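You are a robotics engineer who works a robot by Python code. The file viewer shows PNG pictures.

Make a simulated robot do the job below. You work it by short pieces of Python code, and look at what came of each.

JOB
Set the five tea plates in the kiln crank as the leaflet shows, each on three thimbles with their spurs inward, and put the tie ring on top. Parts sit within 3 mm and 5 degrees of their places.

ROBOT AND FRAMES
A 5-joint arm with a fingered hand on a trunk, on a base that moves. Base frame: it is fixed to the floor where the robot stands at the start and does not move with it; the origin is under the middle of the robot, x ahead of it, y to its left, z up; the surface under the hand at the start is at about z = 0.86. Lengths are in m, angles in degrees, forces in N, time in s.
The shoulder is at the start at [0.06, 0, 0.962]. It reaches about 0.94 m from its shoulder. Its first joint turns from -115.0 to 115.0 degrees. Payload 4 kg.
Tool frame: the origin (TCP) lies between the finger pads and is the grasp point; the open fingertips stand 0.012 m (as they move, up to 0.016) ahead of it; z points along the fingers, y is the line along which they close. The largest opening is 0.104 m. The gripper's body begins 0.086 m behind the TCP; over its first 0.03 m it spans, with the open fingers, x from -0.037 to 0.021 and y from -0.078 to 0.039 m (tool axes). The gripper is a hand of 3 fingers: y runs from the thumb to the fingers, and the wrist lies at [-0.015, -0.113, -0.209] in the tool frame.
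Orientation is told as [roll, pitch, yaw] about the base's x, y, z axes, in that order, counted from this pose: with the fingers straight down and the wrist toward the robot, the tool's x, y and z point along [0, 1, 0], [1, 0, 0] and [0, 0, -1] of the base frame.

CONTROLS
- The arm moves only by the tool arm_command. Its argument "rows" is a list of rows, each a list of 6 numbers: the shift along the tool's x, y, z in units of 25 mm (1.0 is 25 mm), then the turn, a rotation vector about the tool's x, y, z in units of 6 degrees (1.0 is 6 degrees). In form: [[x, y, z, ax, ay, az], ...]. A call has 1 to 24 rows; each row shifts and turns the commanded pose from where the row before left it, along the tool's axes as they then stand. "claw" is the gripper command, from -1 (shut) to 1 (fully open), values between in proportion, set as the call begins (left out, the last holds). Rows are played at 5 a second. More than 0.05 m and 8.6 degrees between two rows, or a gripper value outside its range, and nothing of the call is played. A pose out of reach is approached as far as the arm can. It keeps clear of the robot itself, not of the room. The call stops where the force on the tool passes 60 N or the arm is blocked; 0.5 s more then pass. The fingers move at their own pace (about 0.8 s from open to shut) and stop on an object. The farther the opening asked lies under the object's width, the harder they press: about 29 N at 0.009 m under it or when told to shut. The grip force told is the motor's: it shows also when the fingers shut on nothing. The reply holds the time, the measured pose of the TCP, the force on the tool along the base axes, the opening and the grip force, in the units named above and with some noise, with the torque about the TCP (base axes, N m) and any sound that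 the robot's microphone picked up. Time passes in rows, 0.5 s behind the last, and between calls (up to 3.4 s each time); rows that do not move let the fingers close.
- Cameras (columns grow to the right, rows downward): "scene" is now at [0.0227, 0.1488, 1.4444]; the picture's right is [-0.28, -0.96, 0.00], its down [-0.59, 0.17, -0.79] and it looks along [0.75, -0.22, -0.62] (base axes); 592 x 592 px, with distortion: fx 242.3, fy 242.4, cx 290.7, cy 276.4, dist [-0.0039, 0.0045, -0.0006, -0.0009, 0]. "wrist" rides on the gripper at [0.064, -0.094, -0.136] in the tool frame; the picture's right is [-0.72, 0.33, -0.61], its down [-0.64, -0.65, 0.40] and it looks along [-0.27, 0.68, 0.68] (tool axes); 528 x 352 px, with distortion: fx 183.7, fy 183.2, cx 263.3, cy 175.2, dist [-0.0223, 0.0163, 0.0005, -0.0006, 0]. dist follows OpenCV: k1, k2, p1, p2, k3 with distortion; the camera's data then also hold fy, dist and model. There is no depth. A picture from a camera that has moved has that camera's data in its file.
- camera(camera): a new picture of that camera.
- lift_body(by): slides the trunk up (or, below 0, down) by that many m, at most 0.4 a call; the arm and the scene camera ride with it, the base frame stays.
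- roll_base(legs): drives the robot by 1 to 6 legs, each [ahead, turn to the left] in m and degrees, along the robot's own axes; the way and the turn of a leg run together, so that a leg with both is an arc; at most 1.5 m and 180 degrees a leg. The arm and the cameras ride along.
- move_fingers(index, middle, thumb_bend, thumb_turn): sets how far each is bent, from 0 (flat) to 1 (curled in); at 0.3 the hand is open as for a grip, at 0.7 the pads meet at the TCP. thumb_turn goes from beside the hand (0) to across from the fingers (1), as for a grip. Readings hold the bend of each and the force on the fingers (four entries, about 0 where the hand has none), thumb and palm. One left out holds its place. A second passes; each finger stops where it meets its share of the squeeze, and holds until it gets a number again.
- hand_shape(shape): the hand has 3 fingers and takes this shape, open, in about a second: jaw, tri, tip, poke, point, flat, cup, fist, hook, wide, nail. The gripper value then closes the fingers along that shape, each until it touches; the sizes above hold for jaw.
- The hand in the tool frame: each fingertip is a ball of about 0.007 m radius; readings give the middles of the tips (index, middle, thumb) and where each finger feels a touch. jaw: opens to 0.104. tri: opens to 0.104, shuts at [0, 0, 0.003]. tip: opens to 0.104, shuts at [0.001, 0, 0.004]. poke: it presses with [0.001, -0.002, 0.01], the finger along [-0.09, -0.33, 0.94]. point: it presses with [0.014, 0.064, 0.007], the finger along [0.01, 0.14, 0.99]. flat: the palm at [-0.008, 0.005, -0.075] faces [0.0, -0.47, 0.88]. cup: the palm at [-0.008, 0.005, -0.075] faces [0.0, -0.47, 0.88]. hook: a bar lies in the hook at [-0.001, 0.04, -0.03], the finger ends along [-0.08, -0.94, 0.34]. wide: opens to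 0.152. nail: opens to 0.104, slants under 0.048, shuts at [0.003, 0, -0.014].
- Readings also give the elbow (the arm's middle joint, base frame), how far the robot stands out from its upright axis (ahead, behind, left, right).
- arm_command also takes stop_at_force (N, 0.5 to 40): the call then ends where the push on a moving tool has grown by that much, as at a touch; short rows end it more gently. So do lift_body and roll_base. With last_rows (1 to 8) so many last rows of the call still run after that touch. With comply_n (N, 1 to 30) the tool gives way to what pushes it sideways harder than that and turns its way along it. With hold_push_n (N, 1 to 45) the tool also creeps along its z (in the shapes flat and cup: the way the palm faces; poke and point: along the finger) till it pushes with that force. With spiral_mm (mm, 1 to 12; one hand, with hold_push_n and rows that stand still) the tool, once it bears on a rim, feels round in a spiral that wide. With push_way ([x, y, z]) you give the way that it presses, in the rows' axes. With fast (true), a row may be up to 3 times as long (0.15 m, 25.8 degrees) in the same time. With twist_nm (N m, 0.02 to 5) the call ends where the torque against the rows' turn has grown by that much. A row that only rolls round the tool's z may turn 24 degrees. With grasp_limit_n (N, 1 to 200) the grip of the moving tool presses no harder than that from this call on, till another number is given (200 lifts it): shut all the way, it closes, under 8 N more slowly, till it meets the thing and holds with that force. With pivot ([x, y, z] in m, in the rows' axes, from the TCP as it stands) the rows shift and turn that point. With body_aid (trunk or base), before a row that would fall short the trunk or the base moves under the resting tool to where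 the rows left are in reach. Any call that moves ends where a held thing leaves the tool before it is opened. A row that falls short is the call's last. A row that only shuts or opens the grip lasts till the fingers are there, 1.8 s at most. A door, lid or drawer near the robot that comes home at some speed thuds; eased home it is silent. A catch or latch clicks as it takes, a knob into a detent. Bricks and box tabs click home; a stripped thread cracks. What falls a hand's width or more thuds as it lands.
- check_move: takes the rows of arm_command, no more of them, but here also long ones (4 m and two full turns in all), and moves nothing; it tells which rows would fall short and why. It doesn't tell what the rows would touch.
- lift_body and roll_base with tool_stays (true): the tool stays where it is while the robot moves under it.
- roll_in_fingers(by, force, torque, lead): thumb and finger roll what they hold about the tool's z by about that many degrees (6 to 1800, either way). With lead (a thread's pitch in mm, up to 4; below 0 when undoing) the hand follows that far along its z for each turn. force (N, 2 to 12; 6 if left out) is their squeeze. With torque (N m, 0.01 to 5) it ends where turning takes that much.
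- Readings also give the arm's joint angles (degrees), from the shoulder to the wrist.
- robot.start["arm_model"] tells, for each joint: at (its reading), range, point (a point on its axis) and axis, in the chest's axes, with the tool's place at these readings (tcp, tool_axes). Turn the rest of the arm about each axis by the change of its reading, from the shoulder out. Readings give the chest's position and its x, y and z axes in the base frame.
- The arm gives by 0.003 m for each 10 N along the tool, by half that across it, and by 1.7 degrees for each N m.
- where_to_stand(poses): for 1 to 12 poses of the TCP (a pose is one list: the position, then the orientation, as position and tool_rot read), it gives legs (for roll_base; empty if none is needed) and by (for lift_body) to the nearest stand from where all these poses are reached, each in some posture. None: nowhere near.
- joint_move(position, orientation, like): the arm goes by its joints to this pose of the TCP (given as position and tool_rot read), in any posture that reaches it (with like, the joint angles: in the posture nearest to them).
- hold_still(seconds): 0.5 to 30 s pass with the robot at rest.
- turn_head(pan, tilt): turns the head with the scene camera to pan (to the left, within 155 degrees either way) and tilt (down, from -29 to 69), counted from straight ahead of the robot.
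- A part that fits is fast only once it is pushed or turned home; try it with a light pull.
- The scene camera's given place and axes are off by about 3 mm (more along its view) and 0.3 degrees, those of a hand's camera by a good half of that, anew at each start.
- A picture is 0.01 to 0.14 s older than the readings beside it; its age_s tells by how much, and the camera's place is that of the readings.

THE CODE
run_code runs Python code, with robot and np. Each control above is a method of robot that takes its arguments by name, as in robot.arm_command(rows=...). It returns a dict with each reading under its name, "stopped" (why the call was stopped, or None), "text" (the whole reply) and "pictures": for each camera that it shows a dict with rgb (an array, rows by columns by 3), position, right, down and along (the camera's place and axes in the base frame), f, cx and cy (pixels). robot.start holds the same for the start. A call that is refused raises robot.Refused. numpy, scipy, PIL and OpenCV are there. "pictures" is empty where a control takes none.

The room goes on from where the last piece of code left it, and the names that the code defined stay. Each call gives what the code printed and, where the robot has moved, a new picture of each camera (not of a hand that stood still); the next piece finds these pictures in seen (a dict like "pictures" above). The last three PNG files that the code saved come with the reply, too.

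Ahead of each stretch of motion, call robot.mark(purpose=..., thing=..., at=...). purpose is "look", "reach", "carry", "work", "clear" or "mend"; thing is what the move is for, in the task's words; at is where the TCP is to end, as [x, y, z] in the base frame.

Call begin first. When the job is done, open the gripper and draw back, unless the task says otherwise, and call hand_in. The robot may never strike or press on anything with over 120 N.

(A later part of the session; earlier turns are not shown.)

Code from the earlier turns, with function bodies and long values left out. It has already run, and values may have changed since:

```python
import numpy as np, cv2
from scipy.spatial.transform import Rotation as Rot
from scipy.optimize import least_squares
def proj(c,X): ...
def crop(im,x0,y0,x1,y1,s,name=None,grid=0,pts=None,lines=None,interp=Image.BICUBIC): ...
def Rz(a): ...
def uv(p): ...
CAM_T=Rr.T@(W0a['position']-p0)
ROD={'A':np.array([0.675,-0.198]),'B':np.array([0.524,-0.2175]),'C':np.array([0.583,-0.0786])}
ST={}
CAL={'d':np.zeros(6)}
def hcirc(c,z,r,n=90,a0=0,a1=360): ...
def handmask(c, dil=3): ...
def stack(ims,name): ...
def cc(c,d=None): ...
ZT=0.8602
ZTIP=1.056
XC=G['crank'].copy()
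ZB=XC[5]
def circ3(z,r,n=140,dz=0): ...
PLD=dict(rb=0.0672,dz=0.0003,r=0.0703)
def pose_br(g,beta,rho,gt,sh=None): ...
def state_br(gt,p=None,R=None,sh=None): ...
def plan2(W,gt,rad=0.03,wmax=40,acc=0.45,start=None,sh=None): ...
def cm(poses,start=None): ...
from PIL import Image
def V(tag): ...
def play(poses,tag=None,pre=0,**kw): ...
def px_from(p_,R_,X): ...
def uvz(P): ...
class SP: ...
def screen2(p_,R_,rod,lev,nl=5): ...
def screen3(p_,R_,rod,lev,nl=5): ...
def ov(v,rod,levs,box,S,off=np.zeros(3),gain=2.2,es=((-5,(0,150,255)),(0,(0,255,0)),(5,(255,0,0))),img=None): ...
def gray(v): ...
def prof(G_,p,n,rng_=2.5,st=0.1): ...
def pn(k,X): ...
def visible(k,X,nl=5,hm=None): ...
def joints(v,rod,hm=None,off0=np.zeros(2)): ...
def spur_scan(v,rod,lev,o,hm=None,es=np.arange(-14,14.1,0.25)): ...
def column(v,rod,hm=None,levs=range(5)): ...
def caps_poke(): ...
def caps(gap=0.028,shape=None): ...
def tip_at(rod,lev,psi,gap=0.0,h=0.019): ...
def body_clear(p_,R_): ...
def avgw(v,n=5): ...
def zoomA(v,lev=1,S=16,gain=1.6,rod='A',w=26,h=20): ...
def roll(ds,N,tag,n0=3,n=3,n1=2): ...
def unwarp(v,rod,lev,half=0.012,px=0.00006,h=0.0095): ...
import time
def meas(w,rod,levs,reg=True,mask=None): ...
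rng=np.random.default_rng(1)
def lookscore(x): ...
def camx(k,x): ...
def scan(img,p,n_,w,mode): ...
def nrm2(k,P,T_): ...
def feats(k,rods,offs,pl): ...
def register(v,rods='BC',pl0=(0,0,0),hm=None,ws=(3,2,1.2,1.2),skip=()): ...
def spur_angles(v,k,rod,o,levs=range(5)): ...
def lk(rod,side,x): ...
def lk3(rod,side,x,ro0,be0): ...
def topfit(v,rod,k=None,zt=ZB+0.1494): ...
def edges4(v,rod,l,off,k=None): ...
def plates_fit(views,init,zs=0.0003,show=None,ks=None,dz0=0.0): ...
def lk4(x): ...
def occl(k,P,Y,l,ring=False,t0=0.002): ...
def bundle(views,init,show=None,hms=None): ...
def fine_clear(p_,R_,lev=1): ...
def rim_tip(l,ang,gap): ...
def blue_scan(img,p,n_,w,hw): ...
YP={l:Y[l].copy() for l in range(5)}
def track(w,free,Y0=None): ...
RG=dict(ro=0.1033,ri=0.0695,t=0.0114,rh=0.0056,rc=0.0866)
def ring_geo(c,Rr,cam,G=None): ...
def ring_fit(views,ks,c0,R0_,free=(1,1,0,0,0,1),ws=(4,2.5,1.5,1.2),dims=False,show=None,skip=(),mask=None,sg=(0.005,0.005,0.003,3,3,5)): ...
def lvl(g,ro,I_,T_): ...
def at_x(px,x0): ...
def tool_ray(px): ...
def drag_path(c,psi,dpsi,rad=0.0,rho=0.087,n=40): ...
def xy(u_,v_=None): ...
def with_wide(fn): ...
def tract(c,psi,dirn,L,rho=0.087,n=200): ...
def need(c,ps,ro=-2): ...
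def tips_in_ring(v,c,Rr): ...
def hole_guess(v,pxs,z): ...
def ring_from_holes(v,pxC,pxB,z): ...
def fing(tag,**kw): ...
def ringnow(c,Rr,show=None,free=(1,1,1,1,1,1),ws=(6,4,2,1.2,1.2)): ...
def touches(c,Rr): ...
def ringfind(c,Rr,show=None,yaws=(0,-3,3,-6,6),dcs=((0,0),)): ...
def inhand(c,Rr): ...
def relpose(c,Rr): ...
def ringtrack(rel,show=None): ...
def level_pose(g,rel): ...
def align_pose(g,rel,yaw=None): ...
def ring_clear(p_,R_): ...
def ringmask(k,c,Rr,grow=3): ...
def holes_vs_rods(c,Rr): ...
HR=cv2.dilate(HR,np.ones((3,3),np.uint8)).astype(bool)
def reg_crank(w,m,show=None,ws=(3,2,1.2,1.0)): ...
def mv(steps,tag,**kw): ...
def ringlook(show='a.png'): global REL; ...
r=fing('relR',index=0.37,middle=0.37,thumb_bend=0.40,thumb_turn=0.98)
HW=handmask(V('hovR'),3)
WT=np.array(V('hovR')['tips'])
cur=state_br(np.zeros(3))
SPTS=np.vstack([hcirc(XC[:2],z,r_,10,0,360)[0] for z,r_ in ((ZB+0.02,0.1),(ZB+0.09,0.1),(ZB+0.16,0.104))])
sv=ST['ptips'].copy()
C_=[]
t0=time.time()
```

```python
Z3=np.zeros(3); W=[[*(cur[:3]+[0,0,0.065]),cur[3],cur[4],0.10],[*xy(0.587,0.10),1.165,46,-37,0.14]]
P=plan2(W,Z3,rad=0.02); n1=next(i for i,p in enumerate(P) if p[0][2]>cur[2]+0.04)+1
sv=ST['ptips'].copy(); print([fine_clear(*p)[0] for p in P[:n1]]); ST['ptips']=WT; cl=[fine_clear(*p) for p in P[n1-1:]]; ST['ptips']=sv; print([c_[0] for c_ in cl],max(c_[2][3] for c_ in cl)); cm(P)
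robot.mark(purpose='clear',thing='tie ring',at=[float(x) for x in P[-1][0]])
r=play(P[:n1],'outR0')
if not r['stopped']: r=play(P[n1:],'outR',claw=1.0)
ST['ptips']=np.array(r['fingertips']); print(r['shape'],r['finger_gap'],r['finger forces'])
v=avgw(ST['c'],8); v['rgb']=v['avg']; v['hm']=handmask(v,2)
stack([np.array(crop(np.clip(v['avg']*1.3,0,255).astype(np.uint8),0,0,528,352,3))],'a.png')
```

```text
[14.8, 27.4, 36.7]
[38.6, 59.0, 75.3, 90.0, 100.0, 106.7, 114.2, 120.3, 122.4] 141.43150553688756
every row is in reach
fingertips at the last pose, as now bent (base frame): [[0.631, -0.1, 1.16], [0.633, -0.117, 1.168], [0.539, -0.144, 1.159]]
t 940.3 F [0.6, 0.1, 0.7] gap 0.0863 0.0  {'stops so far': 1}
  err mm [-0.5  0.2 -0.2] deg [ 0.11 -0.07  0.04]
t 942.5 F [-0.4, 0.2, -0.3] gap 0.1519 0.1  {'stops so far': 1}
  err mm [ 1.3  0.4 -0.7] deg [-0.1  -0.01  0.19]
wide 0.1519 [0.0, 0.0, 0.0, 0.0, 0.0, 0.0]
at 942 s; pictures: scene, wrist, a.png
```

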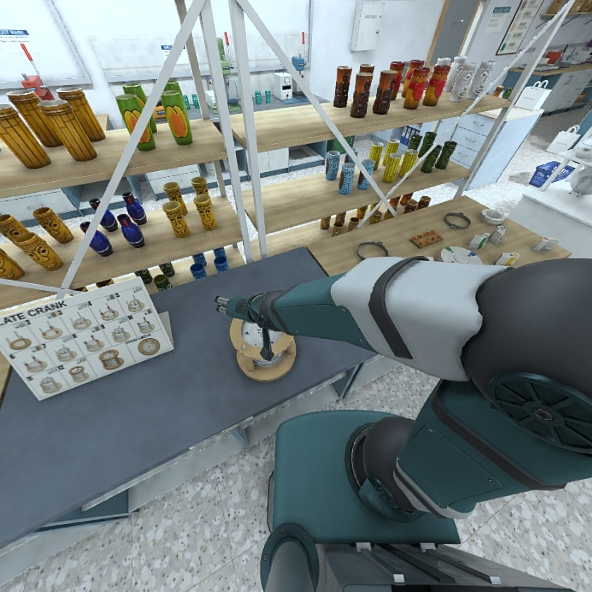

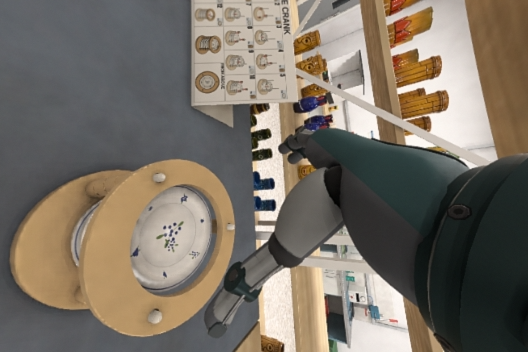

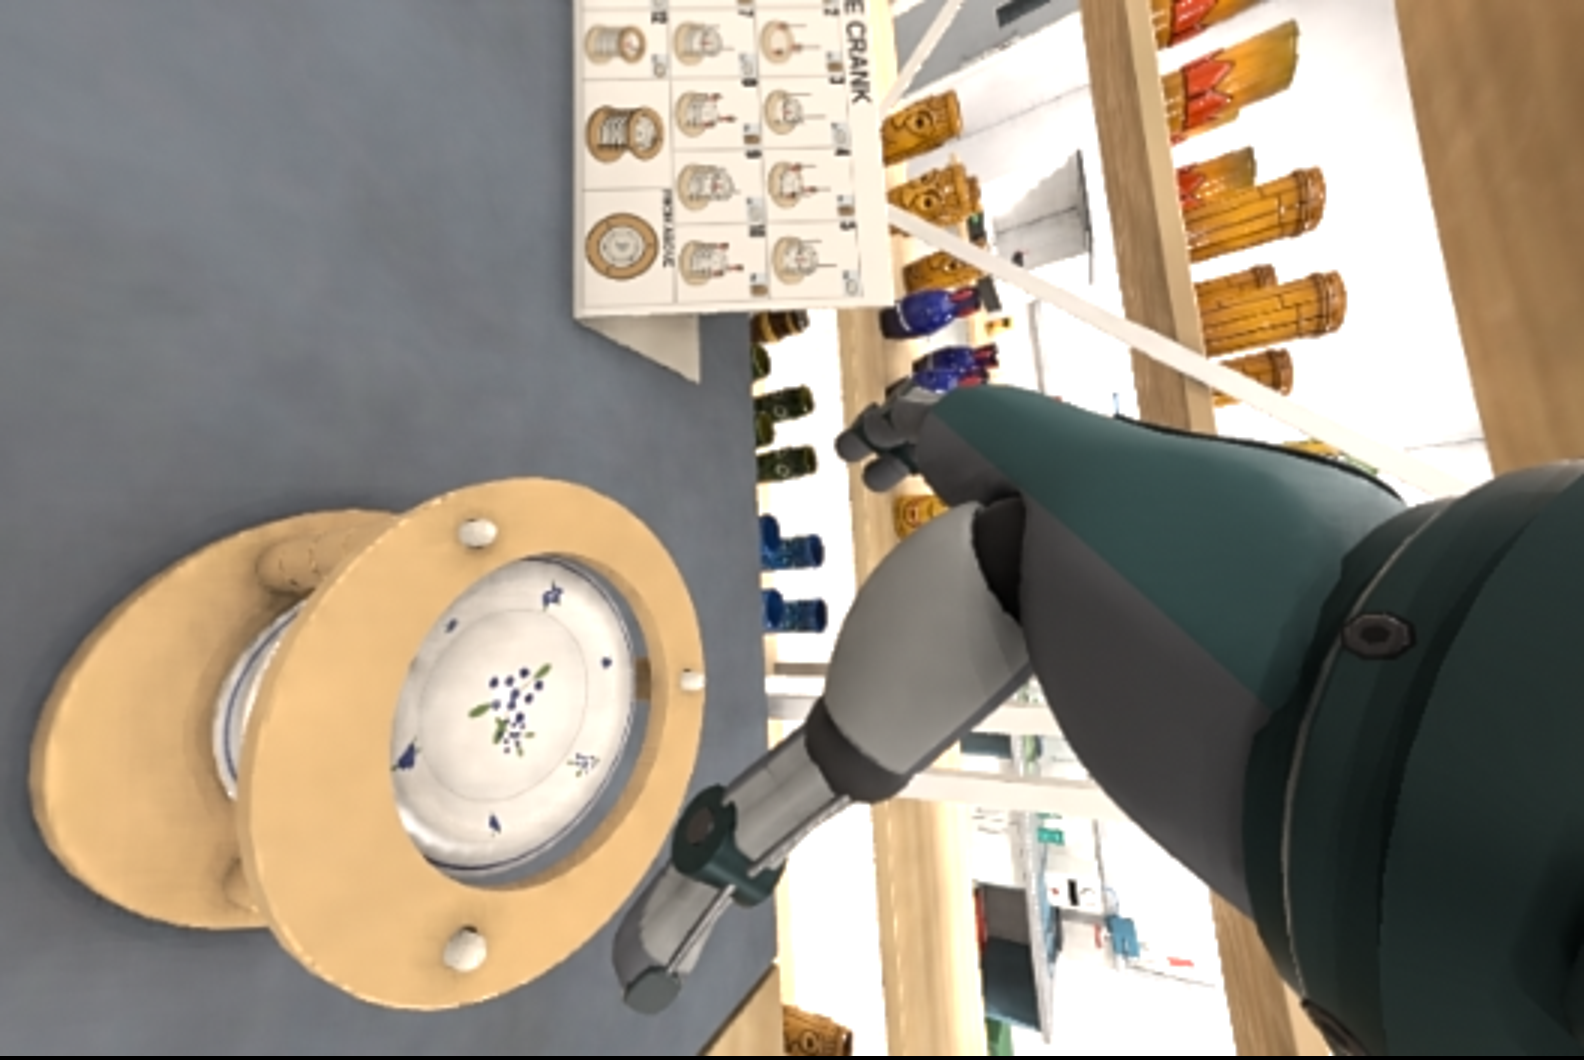

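```python
def final_fit(w):
    k0=cc(w); img=w['rgb'].astype(float); hm=w['hm']; cr=np.r_[XC[:2],ZB+0.15+RG['t']+0.0005]
    x=np.zeros(6+6+5+4); sg=np.r_[[0.0015]*3,[0.25]*3,[0.002]*3,1,1,1,0.003,0.003,0.001,1,1,[0.002]*4]
    def un(x):
        Y_={l:YP[l].copy() for l in range(5)}; Y_[4][:3]+=x[12:15]; Y_[4][3:]=0; Y_[0][:2]+=x[17:19]; Y_[1][:2]+=x[19:21]
        return camx(k0,x[:6]),cr+x[6:9],Rot.from_rotvec(np.radians(x[9:12])).as_matrix()@Rz(XC[2]),Y_
    def geo(k,c,Rr,Y_):
        cam=np.array(k['position']); G=[(nm,P,T_,u_) for nm,P,T_,u_ in ring_geo(c,Rr,cam) if nm[0]!='h']; o=lambda n:np.ones(n,bool)
        G+=[('p5',)+tuple(circ3(Y_[4],PLD['rb'],n=200))+(o(200),),('well',)+tuple(circ3(Y_[4],0.0429,n=120,dz=-0.0091))+(o(120),)]+[(f'p{l+1}',)+tuple(circ3(Y_[l],PLD['rb'],n=200))+(o(200),) for l in (0,1)]
        a=np.radians(np.arange(0,360,2.)); e=np.c_[np.cos(a),np.sin(a),0*a]; T_=np.c_[-np.sin(a),np.cos(a),0*a]; P=np.r_[XC[:2],ZB-0.0007]+0.1097*e; face=((cam-P)[:,:2]*e[:,:2]).sum(1)
        G+=[('base',P,T_,face<0.012),('baseB',np.r_[XC[:2],ZT+0.0005]+0.1097*e,T_,face>0.035)]
        for rod,c0 in ROD.items():
            a0=np.arctan2(*(cam[:2]-c0)[::-1]); D=np.linalg.norm(cam[:2]-c0); z=np.linspace(ZB+0.163,ZTIP-0.007,4); aa=a0+np.radians(np.linspace(120,240,5))
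            G.append(('rod'+rod,np.vstack([np.c_[np.tile(c0+0.005*np.array([np.cos(a0+s*np.arccos(0.005/D)),np.sin(a0+s*np.arccos(0.005/D))]),(4,1)),z] for s in (-1,1)]),np.array([[0,0,1.]]),o(8)))
            G.append(('tip'+rod,np.c_[c0[0]+0.0024*np.cos(aa),c0[1]+0.0024*np.sin(aa),np.full(5,ZTIP)],np.c_[-np.sin(aa),np.cos(aa),0*aa],o(5)))
        return G
    for w_ in (3,2,1.2,1.0):
        k,c,Rr,Y_=un(x); rm=ringmask(k,c,Rr,2); OB=[]
        for nm,P,T_,u_ in geo(k,c,Rr,Y_):
            p,n_=nrm2(k,P,T_); ok=u_&(p[:,0]>4)&(p[:,0]<523)&(p[:,1]>4)&(p[:,1]<347); m=hm|rm if nm[0] in 'pwb' else hm
            if nm[0] in 'pw': e,s_=scan(img,p,n_,min(w_,1.4),'dark'); ok&=(s_>(3 if nm=='well' else 8))&occl(k,P,Y_,4 if nm=='well' else int(nm[1])-1)[0]
            else: e,s_=scan(img,p,n_,min(w_,2),'edge'); ok&=s_>18
            if nm[0]=='b': ok&=occl(k,P,Y_,-1)[0]
            ok[ok]&=~m[p[ok,1].astype(int),p[ok,0].astype(int)]; OB.append((e,n_,ok))
        def f_(x): k,c,Rr,Y_=un(x); return np.r_[np.concatenate([((proj(k,P)-e)*n_).sum(1)[ok]*min(1,np.sqrt(25/max(ok.sum(),1))) for (nm,P,T_,_),(e,n_,ok) in zip(geo(k,c,Rr,Y_),OB)]),x/sg*0.3]
        s=least_squares(f_,x,x_scale=sg,loss='soft_l1',f_scale=0.3*w_); x=s.x
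    k,c,Rr,Y_=un(x); print('cam',(uvz(x[:3])*1000).round(1),x[3:6].round(2),[(nm,int(ok.sum()),float(np.median(((proj(k,P)-e)*n_).sum(1)[ok]).round(2))) for (nm,P,T_,_),(e,n_,ok) in zip(geo(k,c,Rr,Y_),OB) if ok.any()])
    print('ring off uv',(uv(c[:2]-XC[:2])*1000).round(1),'bottom over thimble tops',round((c[2]-RG['t']-ZB-0.15)*1000,1),'tilt',x[9:11].round(2))
    for l in (0,1,4): print('plate',l+1,(uv(Y_[l][:2]-XC[:2])*1000).round(1),'dz',round((Y_[l][2]-YP[l][2])*1000,1))
    stack([np.array(crop(np.clip(w['rgb']*1.3,0,255),0,145,260,345,6,pts=[q for e,n_,ok in OB for q in e[ok]]))],'a.png')
final_fit(v)
Image.fromarray(robot.camera(camera='scene')['pictures']['scene']['rgb']).crop((0,240,400,440)).resize((1600,800),Image.BICUBIC).save('b.png')
```

```text
cam [ 0.4 -0.9  1.2] [ 0.01 -0.1   0.2 ] [('outT', 76, -0.02), ('outB', 17, 0.09), ('inT', 33, -0.1), ('inB', 51, 0.0), ('p5', 90, -0.01), ('well', 115, 0.09), ('p1', 29, -0.01), ('base', 33, -0.2), ('baseB', 35, 0.09), ('rodA', 8, -0.06), ('tipA', 5, 0.1), ('rodB', 8, 0.07), ('tipB', 5, 0.09), ('rodC', 8, -0.02), ('tipC', 5, 0.09)]
ring off uv [0.8 0.4] bottom over thimble tops 0.5 tilt [0.06 0.31]
plate 1 [ 0.1 -0.7] dz 0.0
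plate 2 [-0.2  1.1] dz 0.0
plate 5 [-0.3  2.4] dz -0.9
at 942 s; pictures: a.png, b.png
```

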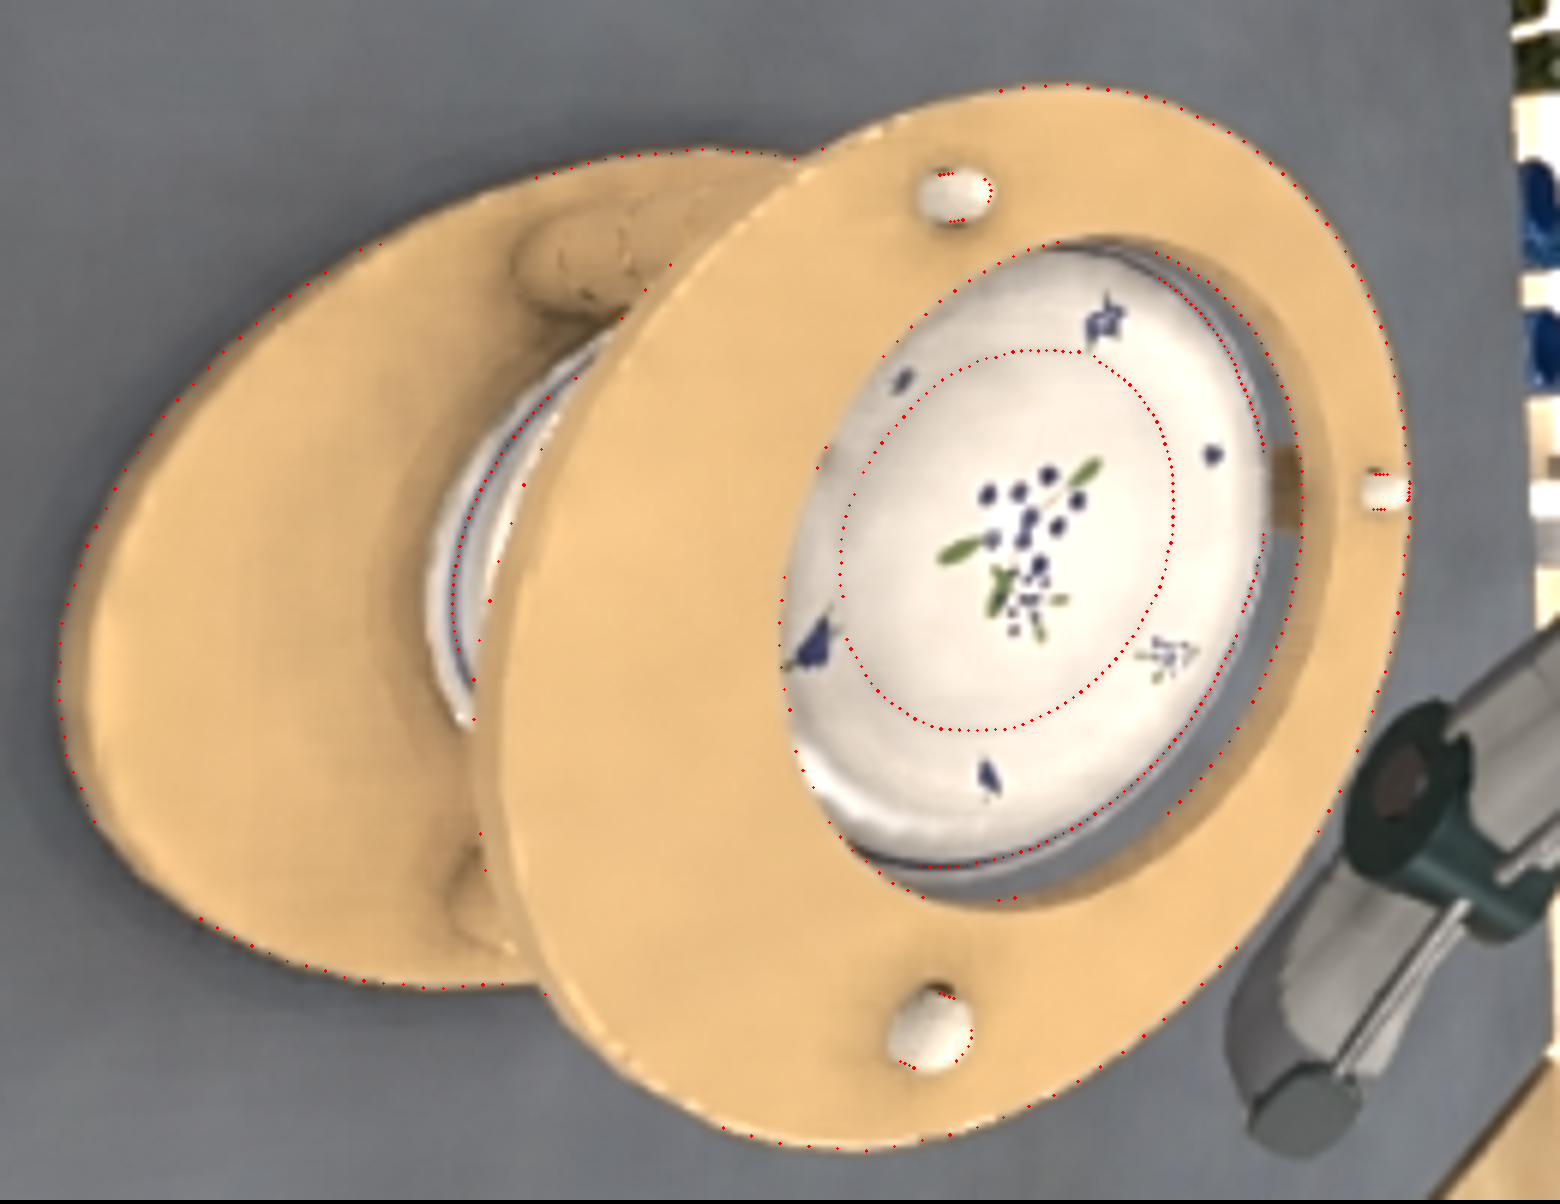

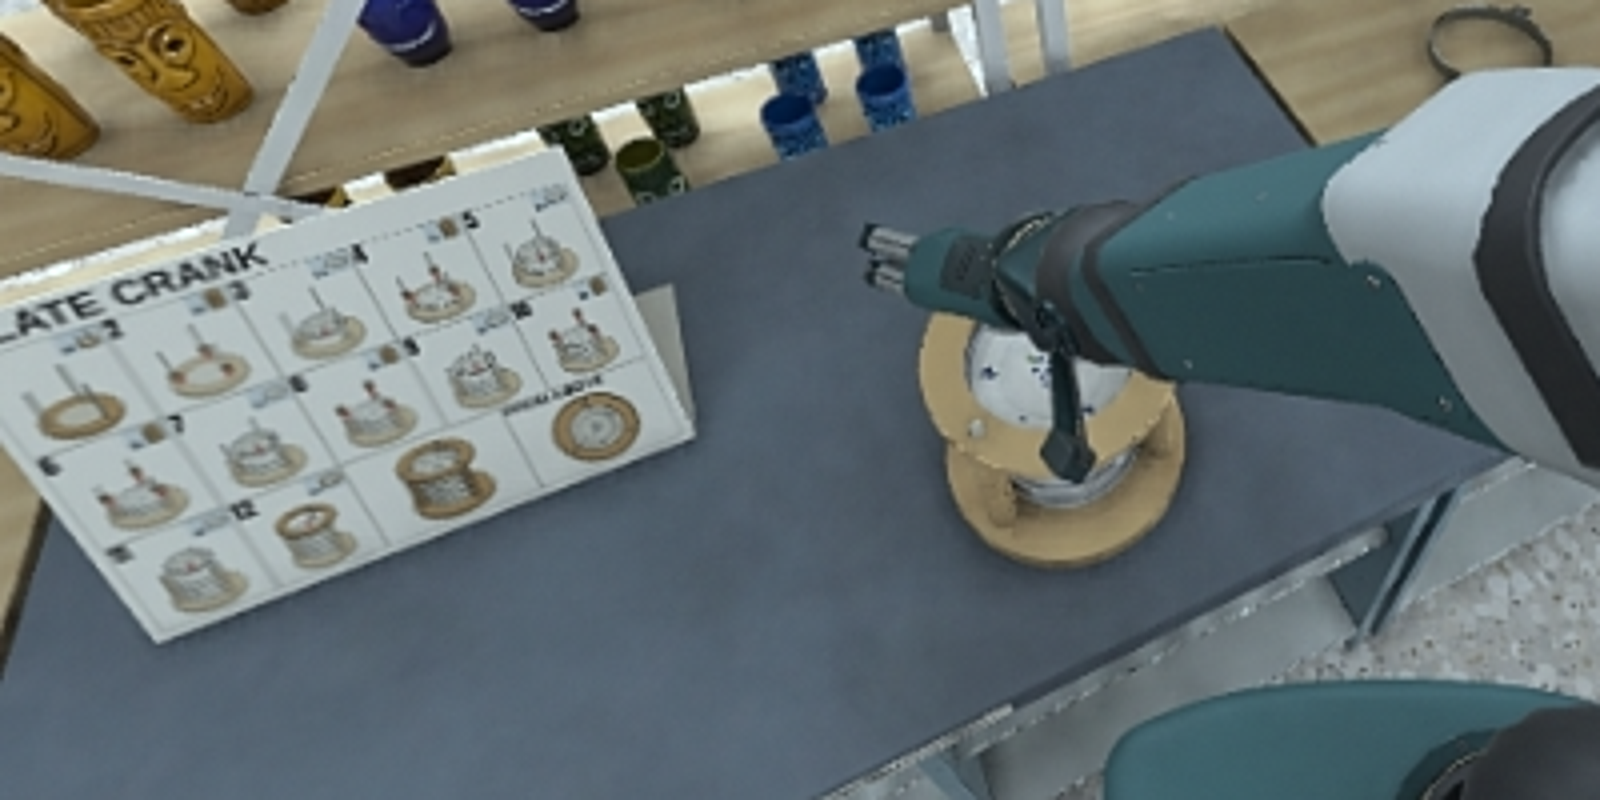

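```python
for t in ('seatR','relR','outR0'):
    w=V(t); w['hm']=HR if t=='seatR' else handmask(w,1); print(t); final_fit(w)
```

```text
seatR
cam [ 0.6  0.1 -0.5] [-0.15 -0.13  0.13] [('outT', 63, 0.01), ('inT', 30, 0.02), ('inB', 15, -0.08), ('p5', 82, -0.0), ('well', 72, 0.0), ('base', 47, 0.01), ('rodB', 6, 0.04), ('tipB', 5, -0.08), ('rodC', 8, -0.09), ('tipC', 5, -0.03)]
ring off uv [ 0.6 -0.5] bottom over thimble tops 0.5 tilt [-0.02  0.05]
plate 1 [-0.3 -0.8] dz 0.0
plate 2 [-0.2  1.1] dz 0.0
plate 5 [-0.3  2.2] dz -0.1
relR
cam [ 0.6  0.3 -0.6] [-0.09 -0.11  0.2 ] [('outT', 59, 0.01), ('inT', 32, -0.0), ('inB', 14, -0.0), ('p5', 55, 0.0), ('well', 73, -0.0), ('base', 48, 0.11), ('rodB', 7, 0.03), ('tipB', 5, -0.08), ('rodC', 8, -0.14), ('tipC', 5, -0.02)]
ring off uv [1.  0.2] bottom over thimble tops -0.0 tilt [-0.02 -0.01]
plate 1 [-0.3 -0.8] dz 0.0
plate 2 [-0.2  1.1] dz 0.0
plate 5 [-0.5  2.5] dz -0.5
outR0
cam [-0.1  0.8 -0.4] [-0.18 -0.09  0.21] [('outT', 67, 0.02), ('inT', 34, -0.01), ('inB', 39, -0.0), ('p5', 78, 0.0), ('well', 91, -0.0), ('base', 46, -0.0), ('rodA', 3, 0.39), ('tipA', 1, -0.38), ('rodB', 8, -0.0), ('tipB', 5, 0.02), ('rodC', 8, -0.17), ('tipC', 5, 0.0)]
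ring off uv [0.9 0.3] bottom over thimble tops 0.1 tilt [0.   0.06]
plate 1 [-0.3 -0.8] dz 0.0
plate 2 [-0.2  1.1] dz 0.0
plate 5 [-0.6  2.4] dz -0.5
at 942 s; pictures: a.png
```

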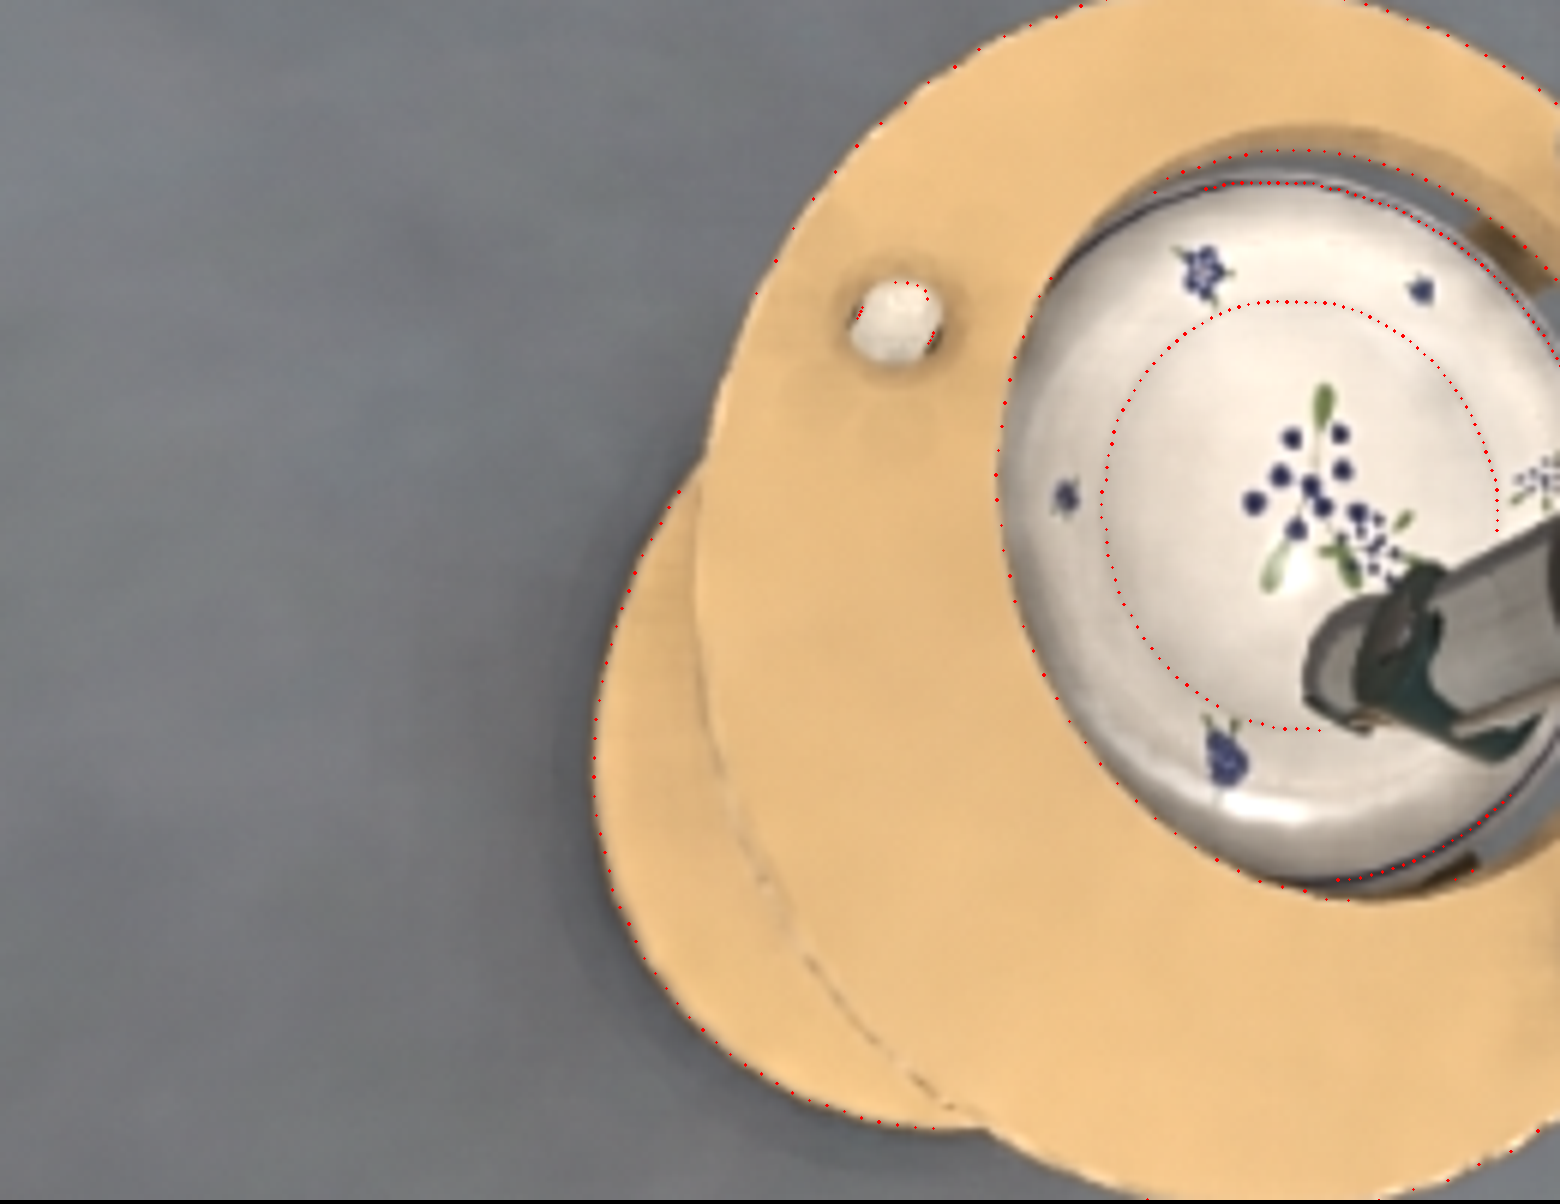

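Request:
hand_in()

```text
Handed in.
```

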